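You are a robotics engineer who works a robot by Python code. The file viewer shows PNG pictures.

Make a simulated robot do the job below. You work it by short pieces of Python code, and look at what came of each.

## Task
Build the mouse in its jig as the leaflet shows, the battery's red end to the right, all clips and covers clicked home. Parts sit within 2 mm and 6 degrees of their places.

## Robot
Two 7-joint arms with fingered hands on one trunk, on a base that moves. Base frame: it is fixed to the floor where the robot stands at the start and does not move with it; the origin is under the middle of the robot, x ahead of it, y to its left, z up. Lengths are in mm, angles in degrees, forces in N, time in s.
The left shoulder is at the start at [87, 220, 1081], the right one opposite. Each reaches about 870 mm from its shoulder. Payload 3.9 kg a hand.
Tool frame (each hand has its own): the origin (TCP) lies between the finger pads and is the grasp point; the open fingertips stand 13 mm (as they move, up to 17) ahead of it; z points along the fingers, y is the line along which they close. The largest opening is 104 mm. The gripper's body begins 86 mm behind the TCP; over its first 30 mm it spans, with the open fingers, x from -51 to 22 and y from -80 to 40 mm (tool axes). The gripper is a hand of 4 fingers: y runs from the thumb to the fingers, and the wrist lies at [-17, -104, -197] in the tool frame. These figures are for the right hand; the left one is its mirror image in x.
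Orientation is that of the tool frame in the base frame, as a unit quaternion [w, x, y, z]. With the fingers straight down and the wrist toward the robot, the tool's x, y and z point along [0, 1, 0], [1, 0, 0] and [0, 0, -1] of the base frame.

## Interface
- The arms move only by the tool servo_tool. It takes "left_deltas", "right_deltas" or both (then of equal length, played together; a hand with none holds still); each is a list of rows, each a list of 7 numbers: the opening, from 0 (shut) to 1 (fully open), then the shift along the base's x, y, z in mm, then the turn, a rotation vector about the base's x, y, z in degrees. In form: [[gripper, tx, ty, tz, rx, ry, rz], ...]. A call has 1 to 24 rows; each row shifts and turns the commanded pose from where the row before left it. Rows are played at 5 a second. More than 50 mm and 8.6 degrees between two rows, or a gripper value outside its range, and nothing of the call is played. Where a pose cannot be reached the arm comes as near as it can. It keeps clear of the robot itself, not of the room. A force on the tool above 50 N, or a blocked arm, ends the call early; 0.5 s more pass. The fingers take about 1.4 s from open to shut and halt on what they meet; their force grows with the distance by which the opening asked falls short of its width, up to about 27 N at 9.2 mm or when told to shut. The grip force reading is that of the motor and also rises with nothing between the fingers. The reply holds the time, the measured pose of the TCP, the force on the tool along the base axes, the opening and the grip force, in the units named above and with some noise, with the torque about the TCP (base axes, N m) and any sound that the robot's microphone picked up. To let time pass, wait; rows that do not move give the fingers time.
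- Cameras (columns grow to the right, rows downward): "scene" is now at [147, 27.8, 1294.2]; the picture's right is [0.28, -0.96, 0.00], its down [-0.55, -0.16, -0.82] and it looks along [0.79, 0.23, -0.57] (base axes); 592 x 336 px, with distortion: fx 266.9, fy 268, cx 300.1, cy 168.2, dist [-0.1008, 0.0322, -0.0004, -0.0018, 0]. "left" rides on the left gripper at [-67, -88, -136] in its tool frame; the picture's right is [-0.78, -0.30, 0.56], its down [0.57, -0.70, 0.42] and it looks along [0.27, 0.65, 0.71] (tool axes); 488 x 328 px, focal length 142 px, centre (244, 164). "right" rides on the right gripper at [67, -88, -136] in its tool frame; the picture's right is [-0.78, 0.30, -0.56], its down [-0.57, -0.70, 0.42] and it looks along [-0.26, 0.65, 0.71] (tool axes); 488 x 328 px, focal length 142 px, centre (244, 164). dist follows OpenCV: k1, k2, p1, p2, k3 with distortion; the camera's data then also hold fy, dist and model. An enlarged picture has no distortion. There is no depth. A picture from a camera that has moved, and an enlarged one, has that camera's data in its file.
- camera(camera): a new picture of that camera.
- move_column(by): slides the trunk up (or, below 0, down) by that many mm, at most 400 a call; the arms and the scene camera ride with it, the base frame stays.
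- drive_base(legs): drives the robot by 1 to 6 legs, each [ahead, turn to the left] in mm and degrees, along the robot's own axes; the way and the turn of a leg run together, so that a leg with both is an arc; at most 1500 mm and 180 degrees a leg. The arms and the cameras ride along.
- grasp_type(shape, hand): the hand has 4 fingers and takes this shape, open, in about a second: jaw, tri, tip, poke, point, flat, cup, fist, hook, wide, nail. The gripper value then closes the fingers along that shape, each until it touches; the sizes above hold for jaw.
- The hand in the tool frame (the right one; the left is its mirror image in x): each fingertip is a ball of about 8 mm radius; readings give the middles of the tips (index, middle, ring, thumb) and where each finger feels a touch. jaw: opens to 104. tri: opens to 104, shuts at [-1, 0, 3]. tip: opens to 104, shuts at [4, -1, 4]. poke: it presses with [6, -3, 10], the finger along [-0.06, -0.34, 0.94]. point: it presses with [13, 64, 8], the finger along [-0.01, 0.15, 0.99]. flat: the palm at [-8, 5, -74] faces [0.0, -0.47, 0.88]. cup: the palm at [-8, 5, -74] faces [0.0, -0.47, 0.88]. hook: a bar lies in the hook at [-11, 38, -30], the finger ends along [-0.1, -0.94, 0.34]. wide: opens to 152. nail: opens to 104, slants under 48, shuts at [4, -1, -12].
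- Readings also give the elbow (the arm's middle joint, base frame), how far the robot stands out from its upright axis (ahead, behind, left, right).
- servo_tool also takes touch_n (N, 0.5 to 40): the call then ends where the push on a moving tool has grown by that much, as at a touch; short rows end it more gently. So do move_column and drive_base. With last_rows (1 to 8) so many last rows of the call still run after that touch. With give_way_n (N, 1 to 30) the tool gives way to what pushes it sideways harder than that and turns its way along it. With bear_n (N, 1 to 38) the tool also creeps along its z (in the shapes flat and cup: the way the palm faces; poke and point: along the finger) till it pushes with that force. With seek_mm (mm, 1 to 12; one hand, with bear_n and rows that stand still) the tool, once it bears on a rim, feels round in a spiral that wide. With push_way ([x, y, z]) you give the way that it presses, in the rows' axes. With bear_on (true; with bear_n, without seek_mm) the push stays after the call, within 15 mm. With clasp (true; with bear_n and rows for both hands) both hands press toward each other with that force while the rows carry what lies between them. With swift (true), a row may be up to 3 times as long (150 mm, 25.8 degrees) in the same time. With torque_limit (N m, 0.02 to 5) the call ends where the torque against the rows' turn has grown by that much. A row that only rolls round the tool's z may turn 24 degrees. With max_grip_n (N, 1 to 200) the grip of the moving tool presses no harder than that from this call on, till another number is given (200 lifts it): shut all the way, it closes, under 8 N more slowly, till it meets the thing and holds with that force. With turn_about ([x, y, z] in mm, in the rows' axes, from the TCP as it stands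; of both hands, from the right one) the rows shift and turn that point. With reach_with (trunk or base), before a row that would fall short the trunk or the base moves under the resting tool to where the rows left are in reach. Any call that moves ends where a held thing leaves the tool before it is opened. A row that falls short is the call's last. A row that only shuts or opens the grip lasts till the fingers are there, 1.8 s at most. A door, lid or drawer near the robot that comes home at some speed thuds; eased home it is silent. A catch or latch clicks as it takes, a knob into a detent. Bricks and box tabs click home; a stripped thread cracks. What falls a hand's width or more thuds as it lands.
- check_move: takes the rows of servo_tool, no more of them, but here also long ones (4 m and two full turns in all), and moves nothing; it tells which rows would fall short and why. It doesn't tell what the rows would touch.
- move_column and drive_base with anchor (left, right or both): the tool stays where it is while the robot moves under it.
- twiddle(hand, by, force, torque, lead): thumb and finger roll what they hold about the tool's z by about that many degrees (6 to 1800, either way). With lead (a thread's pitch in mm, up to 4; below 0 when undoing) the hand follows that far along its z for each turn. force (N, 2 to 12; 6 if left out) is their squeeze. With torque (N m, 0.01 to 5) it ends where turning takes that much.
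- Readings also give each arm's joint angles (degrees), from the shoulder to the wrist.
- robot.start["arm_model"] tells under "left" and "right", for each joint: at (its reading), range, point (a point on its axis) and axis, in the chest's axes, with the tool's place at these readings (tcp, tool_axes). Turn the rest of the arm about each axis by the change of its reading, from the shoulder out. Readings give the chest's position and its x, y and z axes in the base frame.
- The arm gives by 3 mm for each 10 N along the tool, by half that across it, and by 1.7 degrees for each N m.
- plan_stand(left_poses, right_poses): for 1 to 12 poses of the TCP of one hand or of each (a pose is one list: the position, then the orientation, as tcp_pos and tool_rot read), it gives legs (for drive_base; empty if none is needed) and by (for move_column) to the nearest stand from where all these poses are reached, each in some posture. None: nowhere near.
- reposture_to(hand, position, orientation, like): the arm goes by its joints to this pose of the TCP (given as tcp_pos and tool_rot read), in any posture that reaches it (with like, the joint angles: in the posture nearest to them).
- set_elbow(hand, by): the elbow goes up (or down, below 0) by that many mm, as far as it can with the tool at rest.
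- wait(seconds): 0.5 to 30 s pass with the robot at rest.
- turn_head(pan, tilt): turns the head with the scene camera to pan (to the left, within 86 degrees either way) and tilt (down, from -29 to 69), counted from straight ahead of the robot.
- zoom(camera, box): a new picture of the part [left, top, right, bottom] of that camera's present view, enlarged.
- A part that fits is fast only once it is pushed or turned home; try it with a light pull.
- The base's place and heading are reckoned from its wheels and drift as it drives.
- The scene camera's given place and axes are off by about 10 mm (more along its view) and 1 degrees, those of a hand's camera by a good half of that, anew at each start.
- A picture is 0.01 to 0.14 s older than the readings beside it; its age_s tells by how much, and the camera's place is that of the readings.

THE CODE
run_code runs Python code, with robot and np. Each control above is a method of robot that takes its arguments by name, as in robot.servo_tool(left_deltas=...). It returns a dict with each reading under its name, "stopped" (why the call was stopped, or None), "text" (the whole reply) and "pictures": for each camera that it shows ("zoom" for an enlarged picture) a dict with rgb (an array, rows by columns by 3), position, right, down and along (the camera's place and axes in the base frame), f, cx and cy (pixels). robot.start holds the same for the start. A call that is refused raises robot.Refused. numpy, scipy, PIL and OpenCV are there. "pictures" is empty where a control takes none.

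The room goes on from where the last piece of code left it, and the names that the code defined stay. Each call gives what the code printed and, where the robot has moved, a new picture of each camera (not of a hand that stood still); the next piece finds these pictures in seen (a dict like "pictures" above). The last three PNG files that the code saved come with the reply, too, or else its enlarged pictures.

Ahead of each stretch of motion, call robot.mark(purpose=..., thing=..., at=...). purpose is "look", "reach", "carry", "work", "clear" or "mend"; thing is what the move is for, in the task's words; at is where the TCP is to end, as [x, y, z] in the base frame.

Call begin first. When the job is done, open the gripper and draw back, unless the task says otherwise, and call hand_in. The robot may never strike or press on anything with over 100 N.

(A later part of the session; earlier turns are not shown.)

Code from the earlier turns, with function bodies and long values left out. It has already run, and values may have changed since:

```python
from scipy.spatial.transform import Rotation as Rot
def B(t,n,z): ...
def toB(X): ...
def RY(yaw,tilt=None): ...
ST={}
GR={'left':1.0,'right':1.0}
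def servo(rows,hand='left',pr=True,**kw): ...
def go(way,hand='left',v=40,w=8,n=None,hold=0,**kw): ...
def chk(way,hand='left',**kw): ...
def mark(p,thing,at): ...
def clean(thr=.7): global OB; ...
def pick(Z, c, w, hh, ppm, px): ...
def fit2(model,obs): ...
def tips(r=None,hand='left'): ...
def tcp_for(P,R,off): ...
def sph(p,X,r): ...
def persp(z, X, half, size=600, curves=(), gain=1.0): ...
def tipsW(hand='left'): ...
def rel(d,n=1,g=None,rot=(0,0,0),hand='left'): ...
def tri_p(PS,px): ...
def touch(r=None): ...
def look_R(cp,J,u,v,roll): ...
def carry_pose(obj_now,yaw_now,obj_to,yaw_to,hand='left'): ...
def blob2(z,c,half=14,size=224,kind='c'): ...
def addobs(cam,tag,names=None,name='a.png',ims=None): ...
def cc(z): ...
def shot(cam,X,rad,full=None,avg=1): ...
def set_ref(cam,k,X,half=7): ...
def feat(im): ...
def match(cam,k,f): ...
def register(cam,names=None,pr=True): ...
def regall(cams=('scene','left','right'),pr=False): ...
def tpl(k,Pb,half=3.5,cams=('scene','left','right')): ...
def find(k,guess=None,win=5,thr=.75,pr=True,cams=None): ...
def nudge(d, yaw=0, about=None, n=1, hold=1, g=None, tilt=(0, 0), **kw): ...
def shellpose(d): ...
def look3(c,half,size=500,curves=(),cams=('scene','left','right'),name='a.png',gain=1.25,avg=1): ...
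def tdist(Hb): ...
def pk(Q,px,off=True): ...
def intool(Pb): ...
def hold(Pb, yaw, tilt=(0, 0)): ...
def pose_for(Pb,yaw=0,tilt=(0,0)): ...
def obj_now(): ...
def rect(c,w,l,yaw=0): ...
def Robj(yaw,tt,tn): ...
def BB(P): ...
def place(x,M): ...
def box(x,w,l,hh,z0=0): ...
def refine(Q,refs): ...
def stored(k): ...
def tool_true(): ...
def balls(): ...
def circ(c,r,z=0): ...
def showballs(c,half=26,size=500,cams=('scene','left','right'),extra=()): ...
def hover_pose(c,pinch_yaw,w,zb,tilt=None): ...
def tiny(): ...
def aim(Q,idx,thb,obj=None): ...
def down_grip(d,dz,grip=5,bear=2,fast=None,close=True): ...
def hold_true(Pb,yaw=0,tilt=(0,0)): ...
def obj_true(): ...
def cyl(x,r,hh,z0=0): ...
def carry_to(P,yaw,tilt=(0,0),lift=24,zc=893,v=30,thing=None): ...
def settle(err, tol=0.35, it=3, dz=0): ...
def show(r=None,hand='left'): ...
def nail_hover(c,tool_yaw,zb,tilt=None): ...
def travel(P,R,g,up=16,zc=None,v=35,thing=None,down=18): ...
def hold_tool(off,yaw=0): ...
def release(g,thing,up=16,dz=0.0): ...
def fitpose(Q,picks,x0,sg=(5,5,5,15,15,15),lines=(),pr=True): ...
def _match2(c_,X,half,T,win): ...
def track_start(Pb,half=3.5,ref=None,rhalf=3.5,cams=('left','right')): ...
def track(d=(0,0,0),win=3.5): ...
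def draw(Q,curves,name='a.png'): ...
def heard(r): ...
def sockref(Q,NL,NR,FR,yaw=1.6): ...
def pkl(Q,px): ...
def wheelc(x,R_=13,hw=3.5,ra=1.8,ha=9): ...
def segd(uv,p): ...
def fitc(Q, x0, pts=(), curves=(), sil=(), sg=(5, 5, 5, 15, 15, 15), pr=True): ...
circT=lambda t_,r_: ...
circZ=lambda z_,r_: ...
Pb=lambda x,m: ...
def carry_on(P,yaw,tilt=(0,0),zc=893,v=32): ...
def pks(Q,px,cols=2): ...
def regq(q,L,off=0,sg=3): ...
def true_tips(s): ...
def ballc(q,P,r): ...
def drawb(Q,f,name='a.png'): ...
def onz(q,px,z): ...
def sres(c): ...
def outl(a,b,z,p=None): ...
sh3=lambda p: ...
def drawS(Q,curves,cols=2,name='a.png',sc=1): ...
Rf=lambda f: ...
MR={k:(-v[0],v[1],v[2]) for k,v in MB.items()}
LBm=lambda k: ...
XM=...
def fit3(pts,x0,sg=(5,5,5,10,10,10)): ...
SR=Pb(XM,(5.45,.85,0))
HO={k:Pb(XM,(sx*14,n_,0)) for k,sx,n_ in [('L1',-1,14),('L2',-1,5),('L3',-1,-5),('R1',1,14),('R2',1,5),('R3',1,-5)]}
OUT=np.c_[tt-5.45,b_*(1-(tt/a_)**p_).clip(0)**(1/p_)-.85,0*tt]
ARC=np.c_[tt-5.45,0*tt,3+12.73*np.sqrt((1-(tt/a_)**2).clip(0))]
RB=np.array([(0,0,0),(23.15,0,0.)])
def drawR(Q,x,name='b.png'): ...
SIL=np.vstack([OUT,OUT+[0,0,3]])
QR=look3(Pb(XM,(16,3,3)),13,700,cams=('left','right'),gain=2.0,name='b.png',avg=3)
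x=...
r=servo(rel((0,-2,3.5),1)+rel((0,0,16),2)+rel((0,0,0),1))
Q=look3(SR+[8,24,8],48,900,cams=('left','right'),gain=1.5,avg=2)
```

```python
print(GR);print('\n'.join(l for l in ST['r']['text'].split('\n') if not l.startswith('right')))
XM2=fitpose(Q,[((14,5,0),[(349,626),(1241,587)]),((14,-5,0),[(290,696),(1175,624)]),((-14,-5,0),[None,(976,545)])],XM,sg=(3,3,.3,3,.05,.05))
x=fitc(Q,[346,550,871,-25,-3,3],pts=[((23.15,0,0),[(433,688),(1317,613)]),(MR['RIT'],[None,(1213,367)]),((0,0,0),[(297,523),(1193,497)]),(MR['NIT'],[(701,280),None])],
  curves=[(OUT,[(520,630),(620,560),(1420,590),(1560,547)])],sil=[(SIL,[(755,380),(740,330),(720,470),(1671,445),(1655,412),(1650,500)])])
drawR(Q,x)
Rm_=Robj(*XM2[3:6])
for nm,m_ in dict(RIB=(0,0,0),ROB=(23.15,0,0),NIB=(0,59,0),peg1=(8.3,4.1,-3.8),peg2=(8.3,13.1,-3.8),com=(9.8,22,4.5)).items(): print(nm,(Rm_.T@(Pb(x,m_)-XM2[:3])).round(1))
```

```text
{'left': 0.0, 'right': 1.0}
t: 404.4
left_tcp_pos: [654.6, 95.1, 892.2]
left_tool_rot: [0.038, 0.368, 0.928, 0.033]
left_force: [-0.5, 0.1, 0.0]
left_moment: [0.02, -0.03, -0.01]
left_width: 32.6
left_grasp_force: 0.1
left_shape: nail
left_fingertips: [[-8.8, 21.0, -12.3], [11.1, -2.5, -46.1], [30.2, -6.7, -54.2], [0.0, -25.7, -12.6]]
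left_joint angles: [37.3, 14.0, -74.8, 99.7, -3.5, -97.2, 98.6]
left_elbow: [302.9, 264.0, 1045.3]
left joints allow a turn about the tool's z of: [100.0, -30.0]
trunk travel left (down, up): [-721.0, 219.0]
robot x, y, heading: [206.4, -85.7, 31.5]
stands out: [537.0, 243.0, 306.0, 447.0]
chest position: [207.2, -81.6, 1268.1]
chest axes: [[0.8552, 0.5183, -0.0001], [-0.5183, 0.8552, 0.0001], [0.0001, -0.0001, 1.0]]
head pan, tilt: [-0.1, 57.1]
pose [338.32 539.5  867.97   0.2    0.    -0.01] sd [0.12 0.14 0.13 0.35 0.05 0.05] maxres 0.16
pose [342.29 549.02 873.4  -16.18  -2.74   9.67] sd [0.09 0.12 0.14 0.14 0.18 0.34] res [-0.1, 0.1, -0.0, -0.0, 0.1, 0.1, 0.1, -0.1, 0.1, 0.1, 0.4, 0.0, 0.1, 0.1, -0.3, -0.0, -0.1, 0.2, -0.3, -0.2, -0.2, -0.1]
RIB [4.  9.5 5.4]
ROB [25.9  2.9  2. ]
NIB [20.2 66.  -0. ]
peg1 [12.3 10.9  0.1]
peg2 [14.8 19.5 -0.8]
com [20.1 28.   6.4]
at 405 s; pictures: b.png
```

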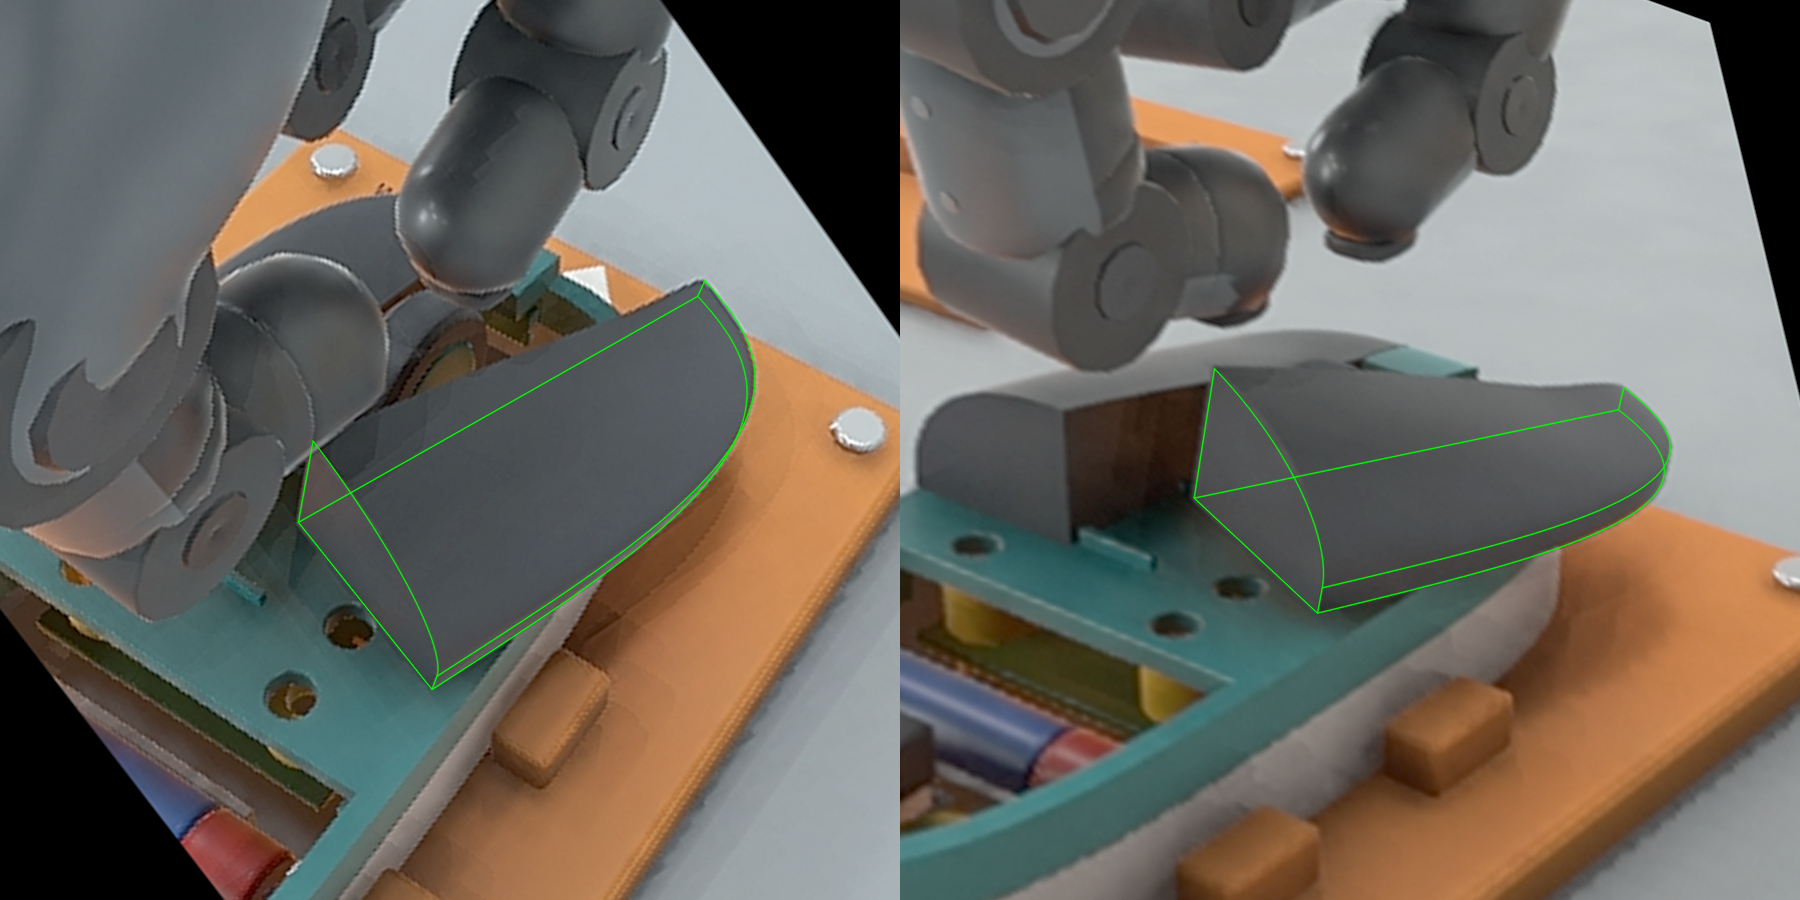

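```python
XM=XM2.copy();XM[2]=867.75;XR=x.copy()
def Rbase(x): return Rot.from_rotvec(np.radians(B(x[4],x[5],0))).as_matrix()@Rot.from_euler('z',x[3],degrees=True).as_matrix()
R=Rbase(XR)@RY(7.2,(-1,0,0));Ig=Pb(XR,(5.3,62,9.0));Tg=Pb(XR,(4.5,-11,11.3));print(Ig,Tg)
P=tcp_for((Ig+Tg)/2+[0,0,11],R,(-4.8,-2.8,-5.4));p0,R0=ST['left']
Rf=lambda f:Rot.from_rotvec(Rot.from_matrix(R@R0.T).as_rotvec()*f).as_matrix()@R0
m1=p0*.4+P*.6;m1[2]=P[2]+6
mark('mend','right button',P-[0,0,11])
r=go([(m1,Rf(.65),.56),(P,R,.56)],v=8,w=5,hold=3);tips()
regall(('right',));register('left',['jFL','jFR','jNL','jNR','tNR','tFR'])
Q=look3([356,572,882],50,900,cams=('left','right'),gain=1.5,avg=2)
```

```text
[365.61772352 607.35840052 875.74350918] [345.4725059  537.74773901 884.87893528]
t407.4 tcp [352.9 574.9 885.7] yaw -8.6 tilt [-9.6 -3.7] F [0.3 0.  0. ] w 58.1 g 0.1 cz 1268.1  
tool idx [-10.1  35.3  -5.1] thb [  0.  -38.5  -5.9] | idx [368.9 608.4 886. ] thb [348.1 537.4 895. ] mid [358.49 572.9  890.47] pinch yaw -16.3
left ['jFR', 'jNL', 'jNR'] max res 0.04 d [ 0.01 -0.    0.05 -1.27 -0.08  1.01]
at 407 s; pictures: scene, left, a.png
```

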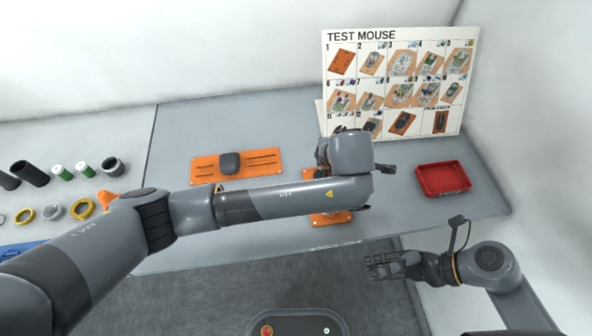

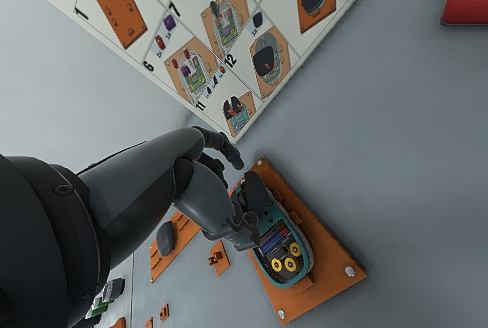

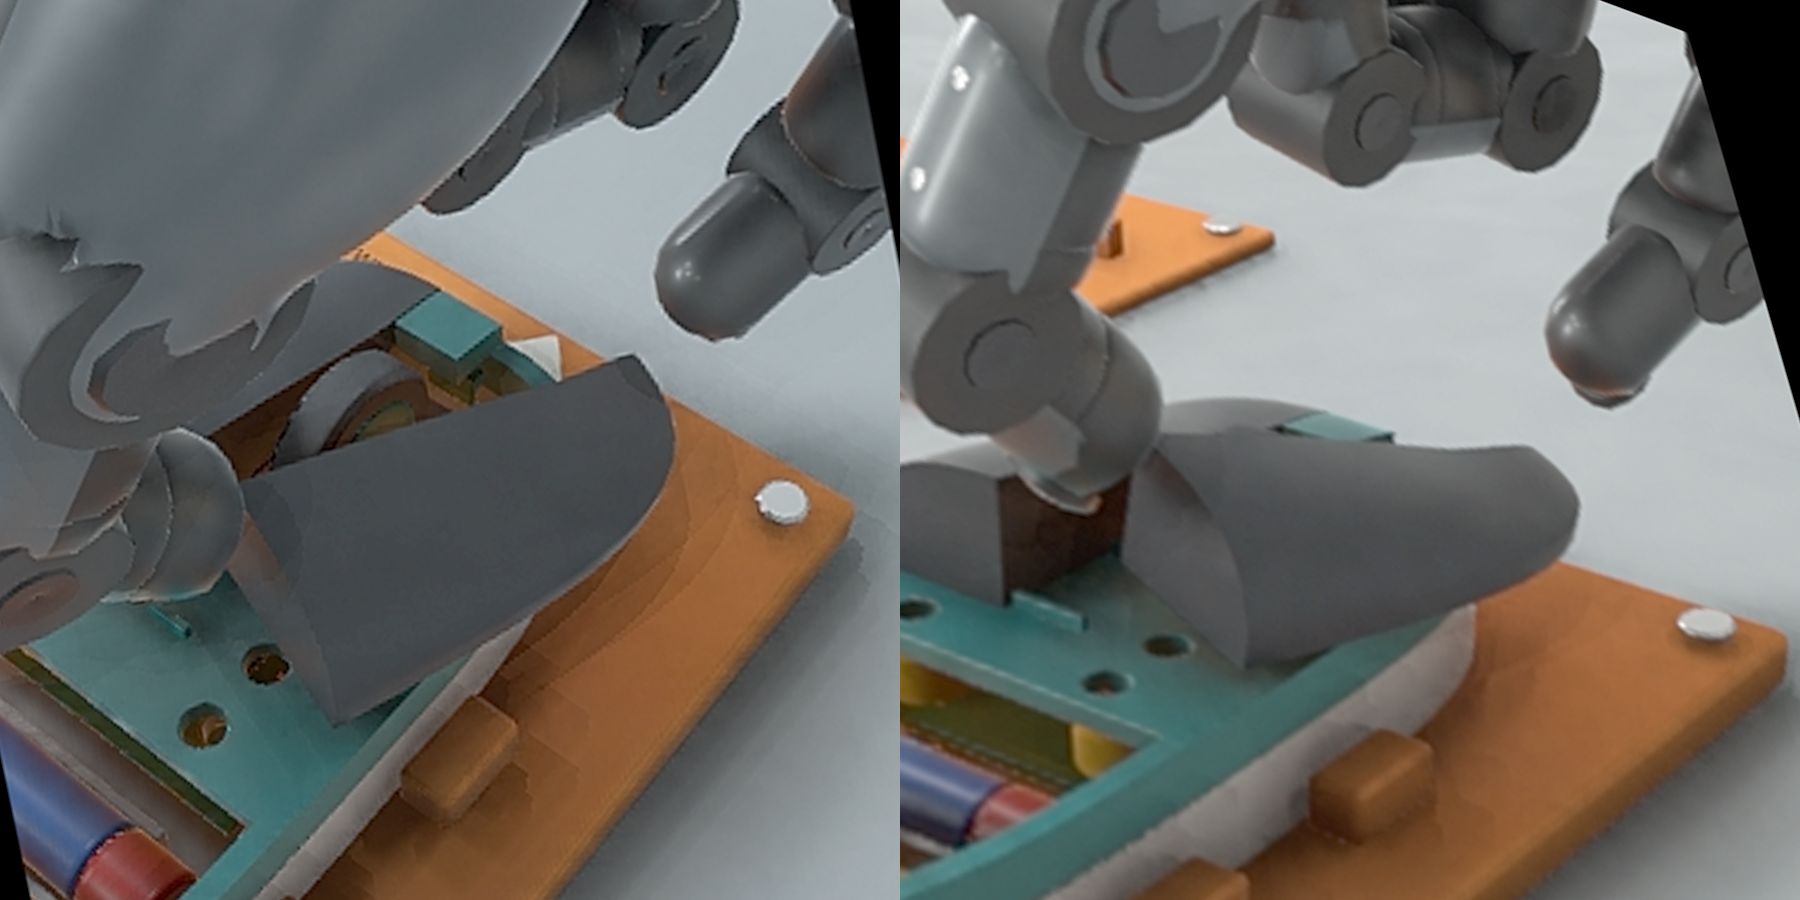

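```python
HO={k:Pb(XM,(sx*14,n_,0)) for k,sx,n_ in [('L1',-1,14),('L2',-1,5),('L3',-1,-5),('R1',1,14),('R2',1,5),('R3',1,-5)]}
refine(Q,[(HO['R2'],[(265,664),(1168,645)]),(HO['R3'],[(203,726),(1108,682)])])
x=fitc(Q,XR,pts=[((23.15,0,0),[(334,727),(1243,668)]),((0,0,0),[None,(1122,559)]),(MR['NIT'],[(632,354),None])],
  curves=[(OUT,[(430,678),(540,612),(1350,644),(1480,603)]),(RB,[(260,620),(1180,612)])],sil=[(SIL,[(676,440),(665,395),(640,522),(1580,505),(1563,472),(1560,558)])])
def inb(x,P): return (Robj(*x[3:6]).T@(np.array(P)-x[:3])).round(1)
I=pk(Q,[(713,281),(1603,337)]);T=pk(Q,[(158,515),(1083,410)]);print(I,T)
print('idx',inb(x,I[0]),'thb',inb(x,T[0]))
Ig=Pb(x,(5.3,62,9.0));Tg=Pb(x,(4.5,-11,11.3));print(Ig-I[0],Tg-T[0]);drawR(Q,x)
```

```text
view 0 [[-0.26, -0.03], [-0.06, -0.08]]
view 1 [[-0.02, -0.32], [0.22, -0.31]]
pose [342.33 549.04 873.21 -16.26  -2.39  10.49] sd [0.13 0.16 0.17 0.15 0.21 0.44] res [-0.1, 0.3, 0.1, 0.3, 0.3, 0.0, 0.3, 0.2, -0.2, -0.2, -0.1, -0.1, 0.1, 0.1, -0.3, -0.4, 0.1, 0.0, 0.1, -0.1]
(array([365.83, 609.23, 885.66]), 0.16) (array([345.89, 539.69, 895.  ]), 0.01)
idx [ 3.1 62.9 19. ] thb [  2.5 -10.   21.7]
[ -0.00780195  -1.9114936  -10.10129664] [ -0.23440821  -1.99157757 -10.42564915]
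at 407 s; pictures: b.png
```

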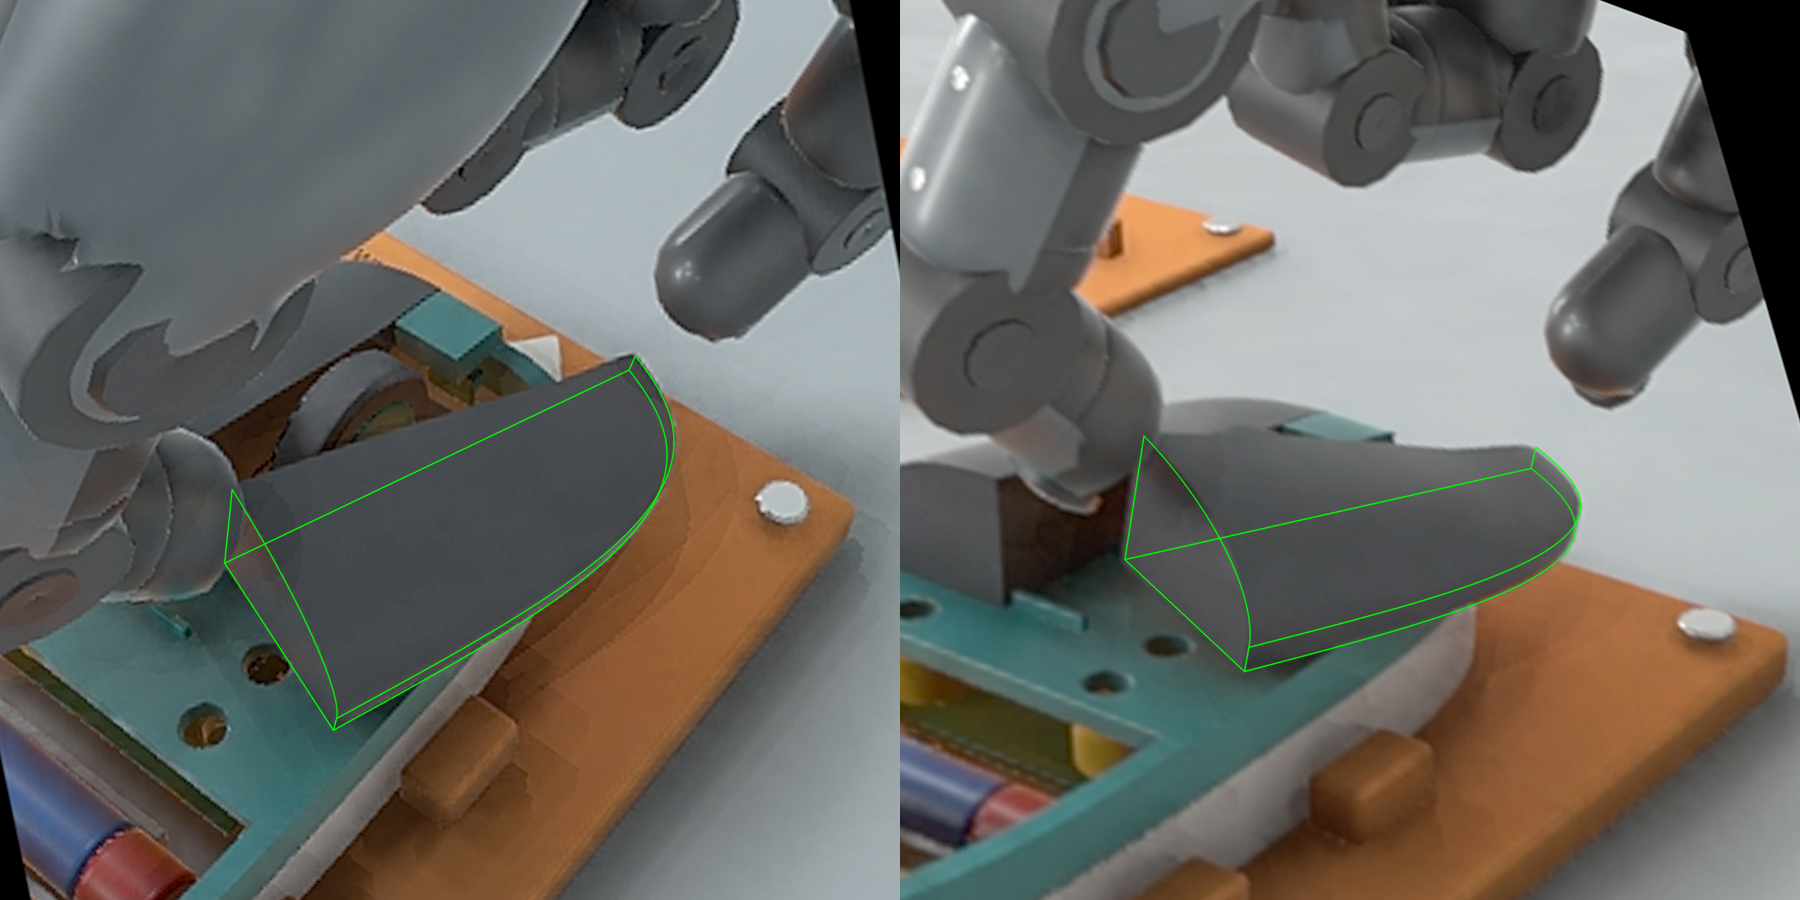

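```python
XR=x.copy()
r=servo(rel((-.1,-1.7,-3),1)+rel((0,0,-6),3)+rel((0,0,0),1));tips();touch()
regall(('right',));register('left',['jFL','jFR','jNL','jNR','tNR','tFR'])
Q=look3([356,572,878],50,900,cams=('left','right'),gain=1.5,avg=2)
```

```text
t408.4 tcp [351.2 573.6 875.9] yaw -8.6 tilt [-9.6 -3.7] F [-0.1 -0.  -0.6] w 58.1 g 0.1 cz 1268.0  
tool idx [-10.1  35.3  -5.1] thb [  0.  -38.5  -5.9] | idx [367.2 607.  876.2] thb [346.5 536.  885.2] mid [356.85 571.53 880.67] pinch yaw -16.3
[]
left ['jFR', 'jNL', 'jNR'] max res 0.04 d [ 0.02 -0.01  0.03 -2.89 -0.24  2.31]
at 408 s; pictures: scene, left, a.png
```

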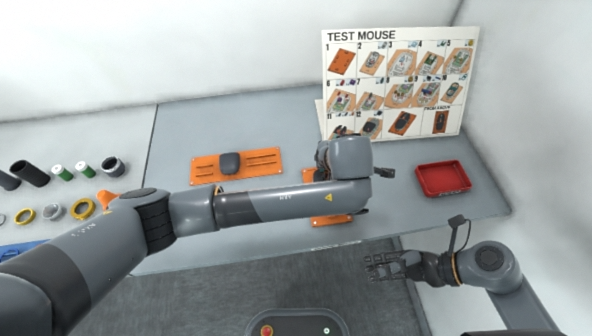

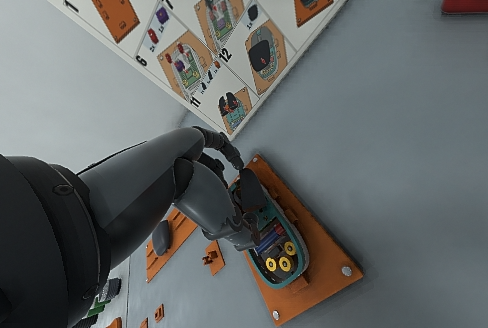

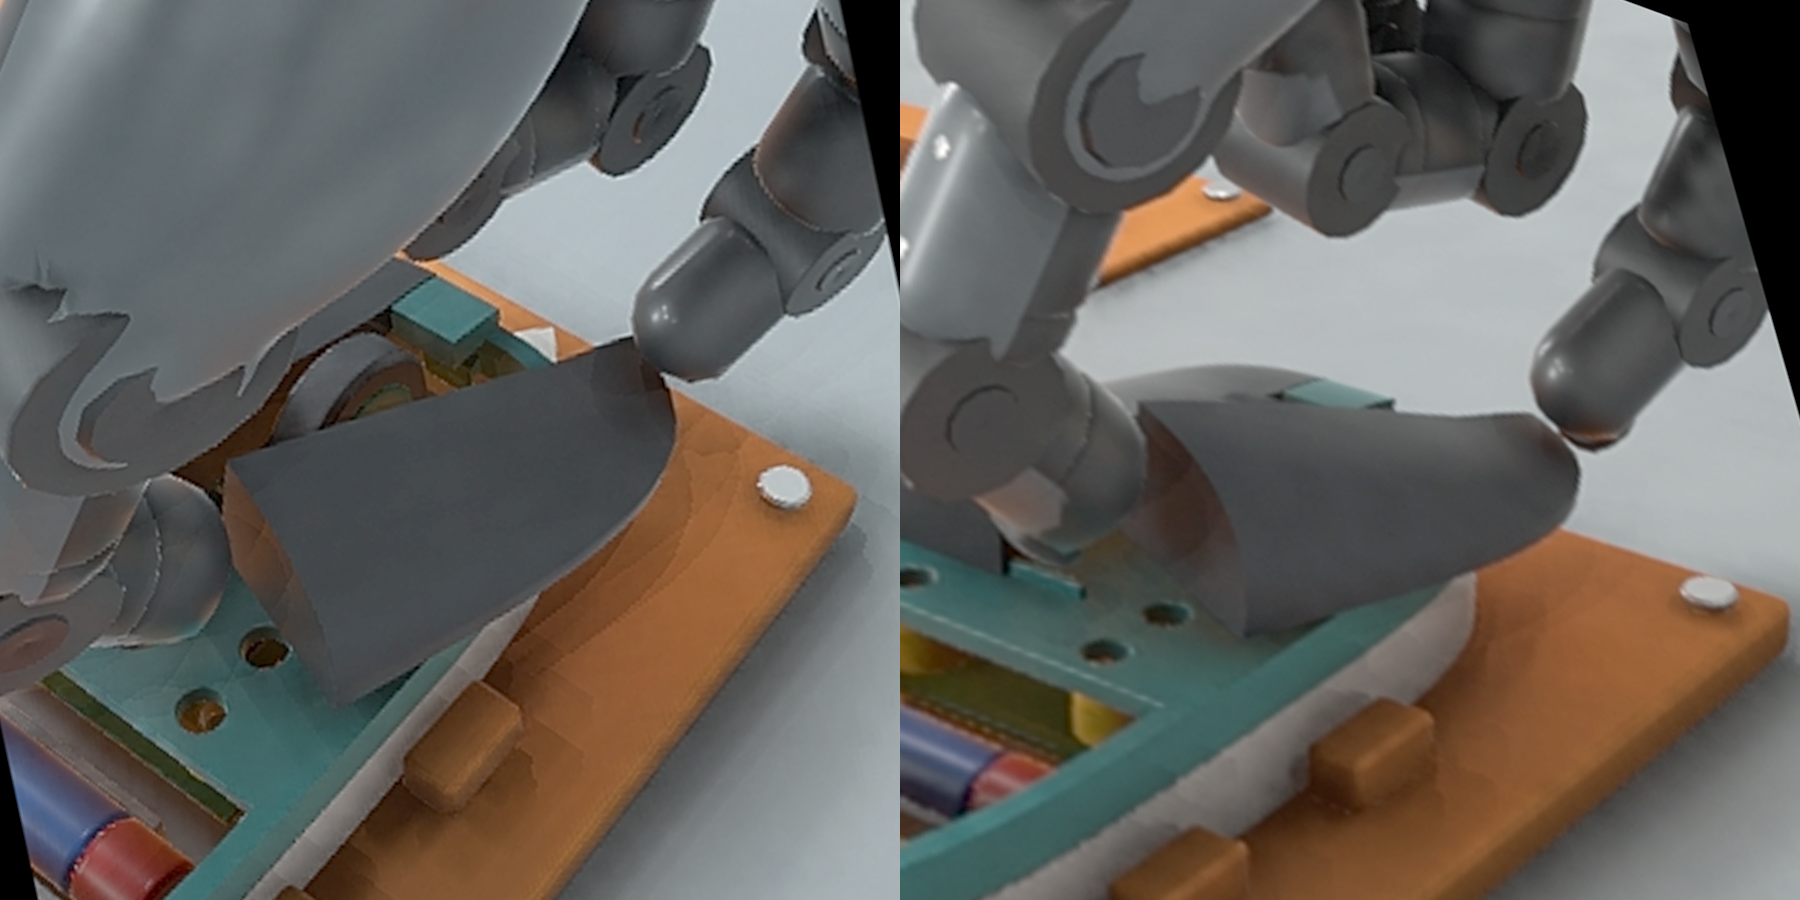

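```python
refine(Q,[(HO['R2'],[(264,647),(1168,614)]),(HO['R3'],[(201,710),(1108,651)])])
x=fitc(Q,XR,pts=[((23.15,0,0),[(336,707),(1243,636)]),(MR['RIT'],[(229,460),(1141,402)]),(MR['NIT'],[(636,335),None])],
  curves=[(OUT,[(430,660),(540,594),(1350,612),(1480,572)])],sil=[(SIL,[(679,420),(671,385),(643,502),(1581,474),(1563,440),(1560,527)])])
I=pk(Q,[(691,323),(1589,379)]);T=pk(Q,[(143,560),(1068,456)]);print(I,T)
print('idx',inb(x,I[0]),'thb',inb(x,T[0]))
Ig=Pb(x,(5.3,62,9.0));Tg=Pb(x,(4.5,-11,11.3));print(Ig-I[0],Tg-T[0])
QN=look3(Pb(x,(5,60,4)),12,700,cams=('left','right'),name='b.png',avg=2,gain=1.8)
```

```text
view 0 [[-0.2, -0.02], [-0.02, -0.07]]
view 1 [[0.07, -0.23], [0.33, -0.23]]
pose [342.13 549.4  873.05 -16.53  -2.52   9.92] sd [0.13 0.14 0.19 0.14 0.22 0.47] res [-0.1, 0.1, 0.2, 0.2, 0.0, 0.1, 0.2, 0.0, -0.0, 0.2, -0.4, -0.3, -0.2, -0.2, -0.3, -0.3, 0.1, 0.3, 0.3, 0.1]
(array([365.85, 606.22, 877.09]), 0.19) (array([346.7 , 536.06, 887.83]), 0.08)
idx [ 5.4 60.5 10.5] thb [  5.9 -12.8  14.7]
[-0.00405946  1.36288373 -1.6301057 ] [-1.40988912  2.01808366 -3.34399722]
at 408 s; pictures: b.png
```

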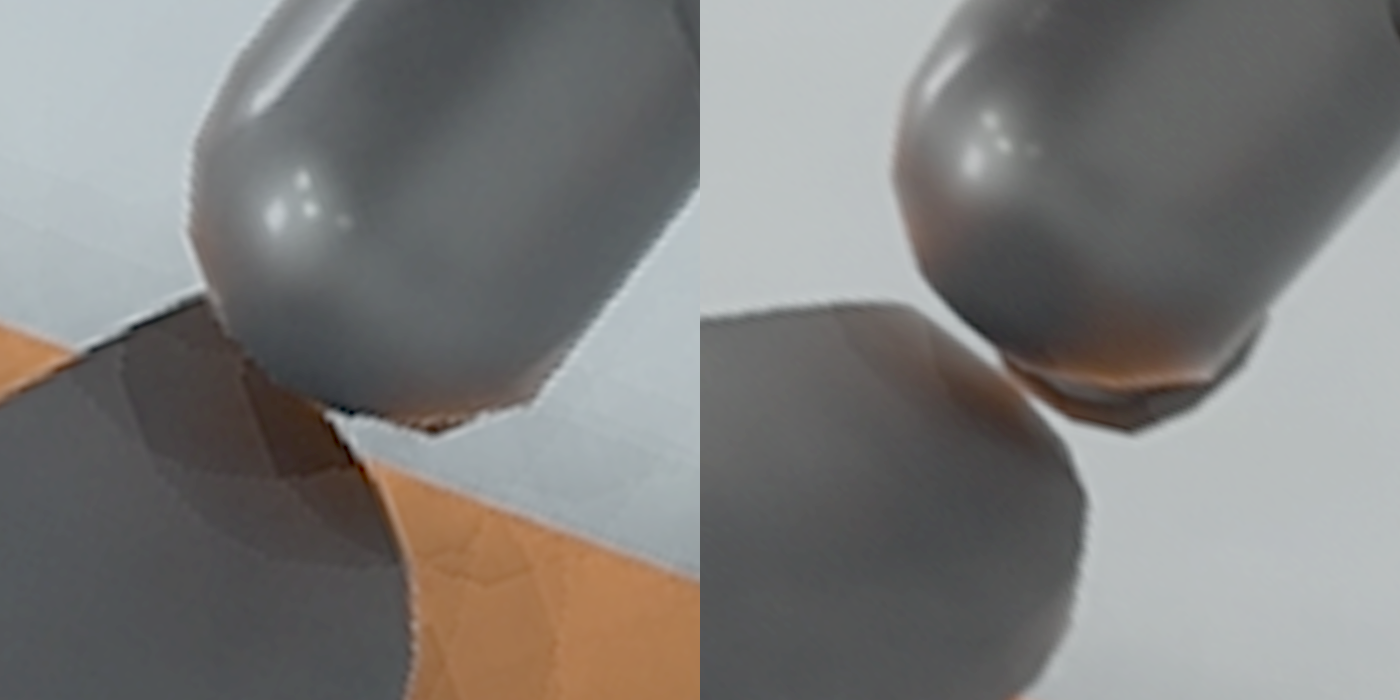

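```python
XR=x.copy()
r=servo(rel((0,1.3,-1.4),1)+rel((0,0,0),1));touch()
regall(('right',));register('left',['jFL','jFR','jNL','jNR','tNR','tFR'])
QN=look3(Pb(x,(5,60,4)),12,700,cams=('left','right'),name='b.png',avg=2,gain=1.8)
```

```text
t408.9 tcp [351.9 573.8 875.9] yaw -8.5 tilt [-9.6 -3.7] F [-0.3 -0.2  0.3] w 58.1 g 0.1 cz 1268.0  
[]
left ['jFR', 'jNL', 'jNR'] max res 0.03 d [-0.02 -0.02  0.01 -1.64  0.33  2.78]
at 409 s; pictures: scene, b.png
```

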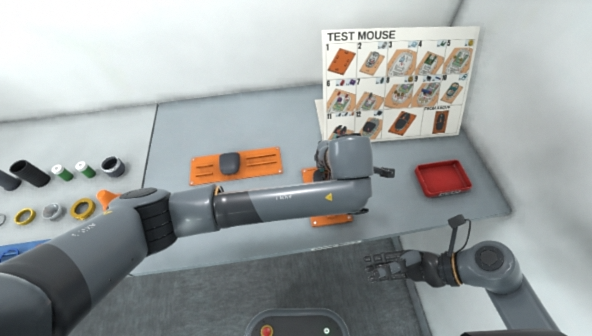

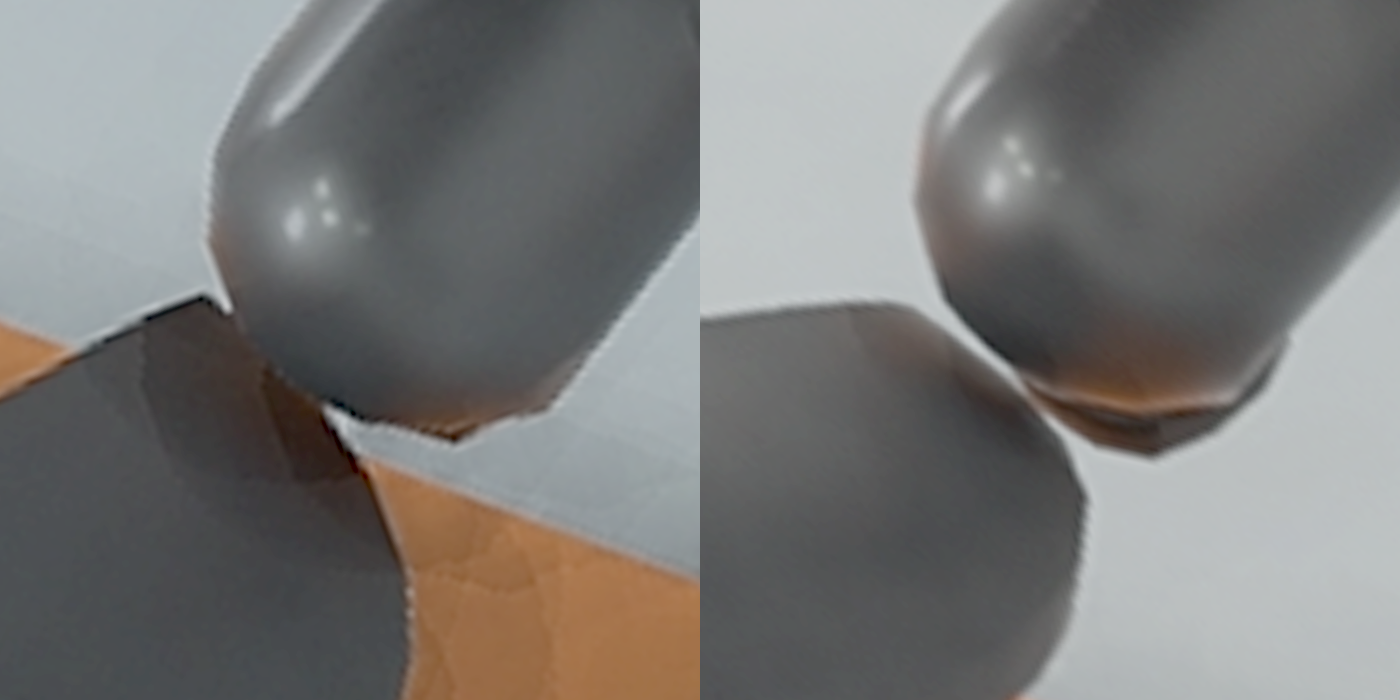

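```python
rows=rel((0,0,-.6),1,g=.525)+rel((0,0,0),1,g=.50)+rel((0,0,0),1,g=.475)+rel((0,0,0),3,g=0.0)
r=servo(rows,max_grip_n=8);tips();touch()
regall(('right',));register('left',['jFL','jFR','jNL','jNR','tNR','tFR'])
Q=look3([356,572,878],50,900,cams=('left','right'),gain=1.5,avg=2)
QN=look3(Pb(x,(5,60,4)),12,700,cams=('left','right'),name='b.png',avg=2,gain=1.8)
```

```text
t410.7 tcp [353.  575.  874.5] yaw -8.6 tilt [-9.6 -3.7] F [-0.1 -0.2  1. ] w 56.0 g 7.8 cz 1268.0  
tool idx [-10.2  32.7  -5.8] thb [ -0.4 -34.3  -6.7] | idx [368.7 605.9 875.7] thb [349.3 541.6 884.1] mid [359.05 573.77 879.9 ] pinch yaw -16.8
['left_mean force: [0.0, -0.08, 0.07]', 'left_touch: [[-4.7, 30.6, 2.4], -, -, [-1.7, -27.3, -7.2]]']
left ['jFR', 'jNL', 'jNR'] max res 0.03 d [ 0.01  0.01  0.05 -1.15  0.98  1.59]
at 411 s; pictures: scene, a.png, b.png
```

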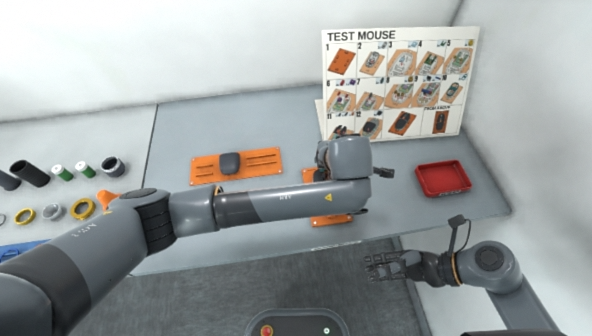

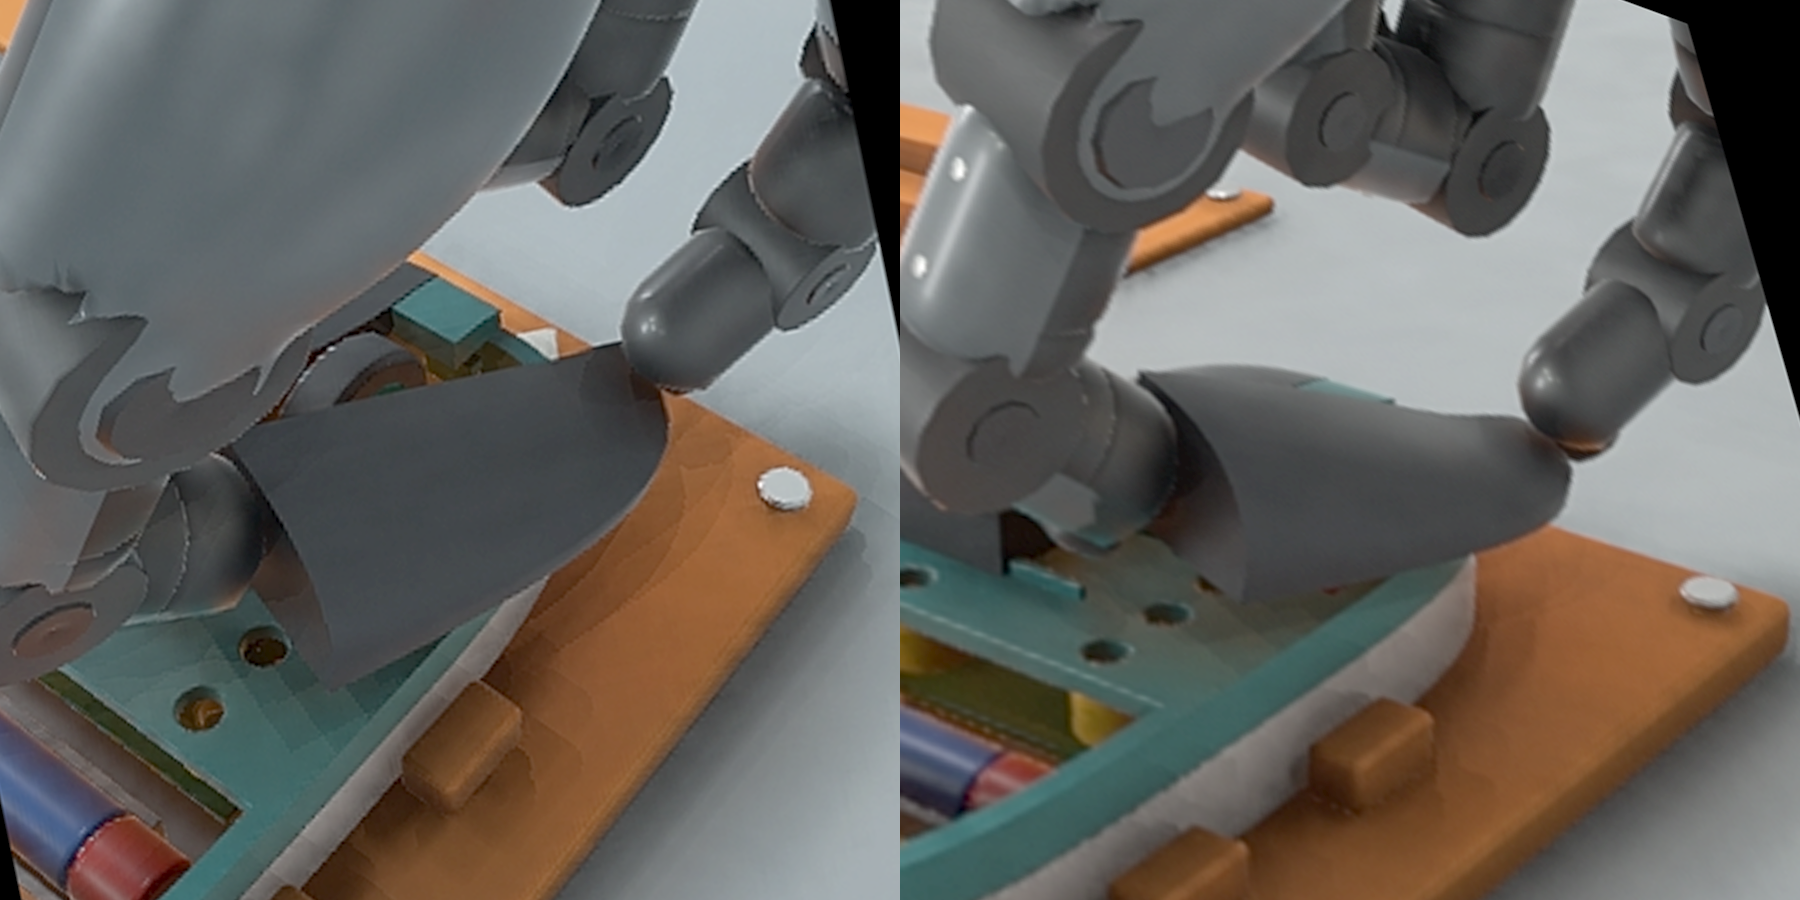

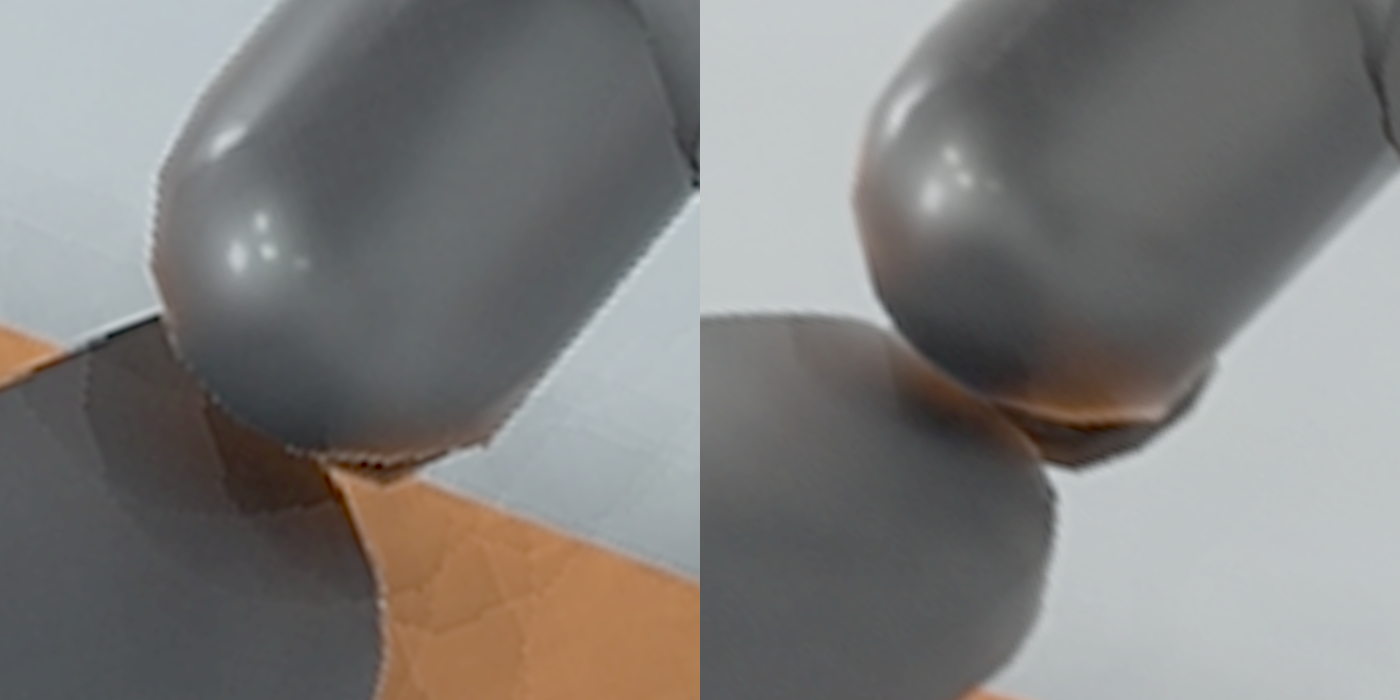

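```python
refine(Q,[(HO['R2'],[(263,647),(1167,614)]),(HO['R3'],[(199,709),(1107,651)])])
x=fitc(Q,XR+[0,-1,3,0,-3,0],pts=[((23.15,0,0),[(331,690),(1242,603)]),(MR['RIT'],[(227,440),(1141,371)])],
  curves=[(OUT,[(430,639),(540,578),(1350,585),(1480,554)]),(RB,[(275,618),(1180,556)])],sil=[(SIL,[(668,425),(663,398),(637,500),(1572,478),(1562,452),(1553,522)])])
I=pk(Q,[(680,333),(1577,385)]);T=pk(Q,[(178,530),(1100,452)]);print(I,T)
print('idx',inb(x,I[0]),'thb',inb(x,T[0]));drawR(Q,x)
```

```text
view 0 [[-0.19, 0.08], [-0.05, -0.05]]
view 1 [[-0.04, -0.22], [0.22, -0.23]]
pose [342.19 548.62 876.2  -15.55  -7.25   8.44] sd [0.11 0.14 0.2  0.14 0.2  0.45] res [-0.2, 0.1, 0.0, 0.1, -0.1, -0.5, 0.1, 0.2, 0.1, 0.1, -0.1, -0.0, 0.2, 0.2, -0.1, -0.1, -0.0, 0.1, 0.1, -0.1]
(array([365.38, 604.47, 876.8 ]), 0.15) (array([345.9, 541.7, 886. ]), 0.21)
idx [ 6.7 59.1 11. ] thb [ 4.4 -7.2  9.3]
at 411 s; pictures: b.png
```

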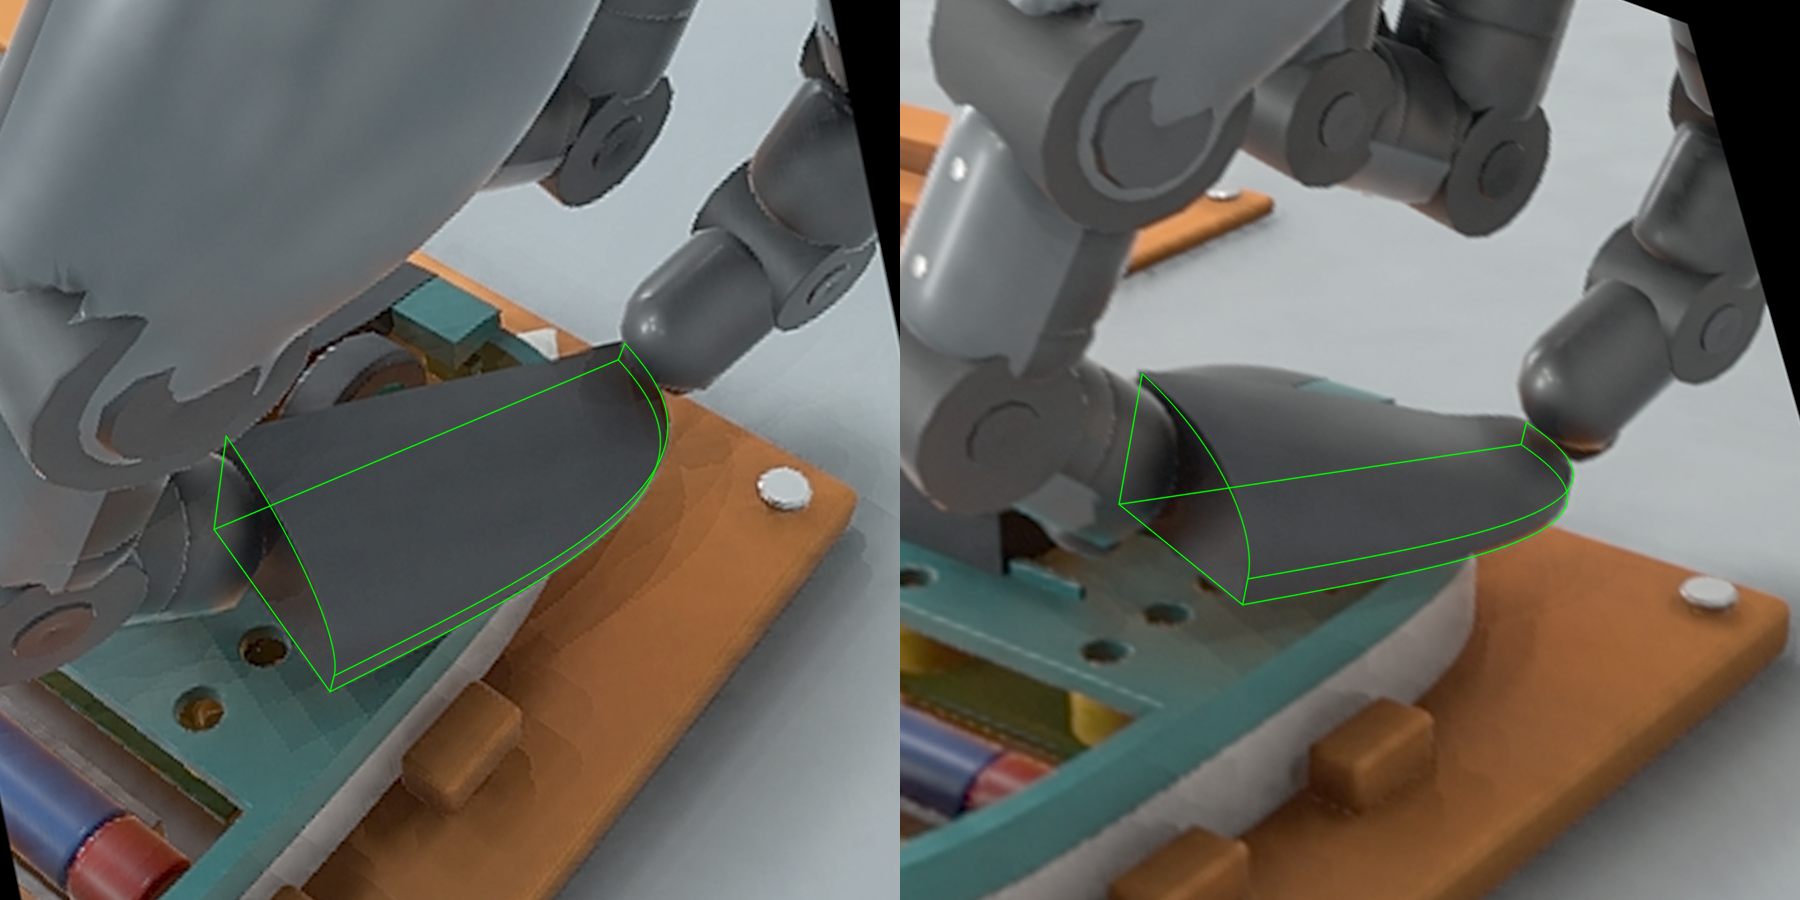

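```python
hold(x[:3],x[3],(x[4],x[5]));SR=Pb(XM,(5.6,.85,0))
p1,R1=pose_for(SR+[0.6,0,7],XM[3]-.5);p0,R0=ST['left']
Rf=lambda f:Rot.from_rotvec(Rot.from_matrix(R1@R0.T).as_rotvec()*f).as_matrix()@R0
mark('carry','right button',p1)
a=p0+[0,0,5];b=p0*.45+p1*.55;b[2]=p1[2]+3
print(toB(p0),toB(p1))
r=go([(a,Rf(.12),None),(b,Rf(.6),None),(p1,R1,None)],v=6,w=4,hold=1);tips();touch()
regall(('right',));register('left',['jFL','jFR','jNL','jNR','tNR','tFR'])
Q=look3(SR+[8,26,6],48,900,cams=('left','right'),gain=1.5,avg=2)
QR=look3(Pb(XM,(16,3,3)),13,700,cams=('left','right'),gain=2.0,name='b.png',avg=3)
```

```text
[352.95632611 575.00804504 874.5       ] [347.88872315 568.53837578 877.97574326]
t412.4 tcp [347.1 567.6 877.7] yaw 6.4 tilt [-2.6  3. ] F [-0.3 -0.2 -0.7] w 55.7 g 7.7 cz 1268.0  
tool idx [-10.2  32.7  -5.8] thb [  0.3 -33.9  -7.6] | idx [353.9 600.9 885. ] thb [351.  533.6 883.3] mid [352.4  567.25 884.16] pinch yaw -2.5
['left_touch: [[-5.3, 31.0, 1.8], -, -, [-1.1, -27.0, -7.5]]']
left ['jFR', 'jNL', 'jNR'] max res 0.07 d [ 0.01  0.    0.06 -3.19  0.08  2.08]
at 412 s; pictures: scene, left, a.png, b.png
```

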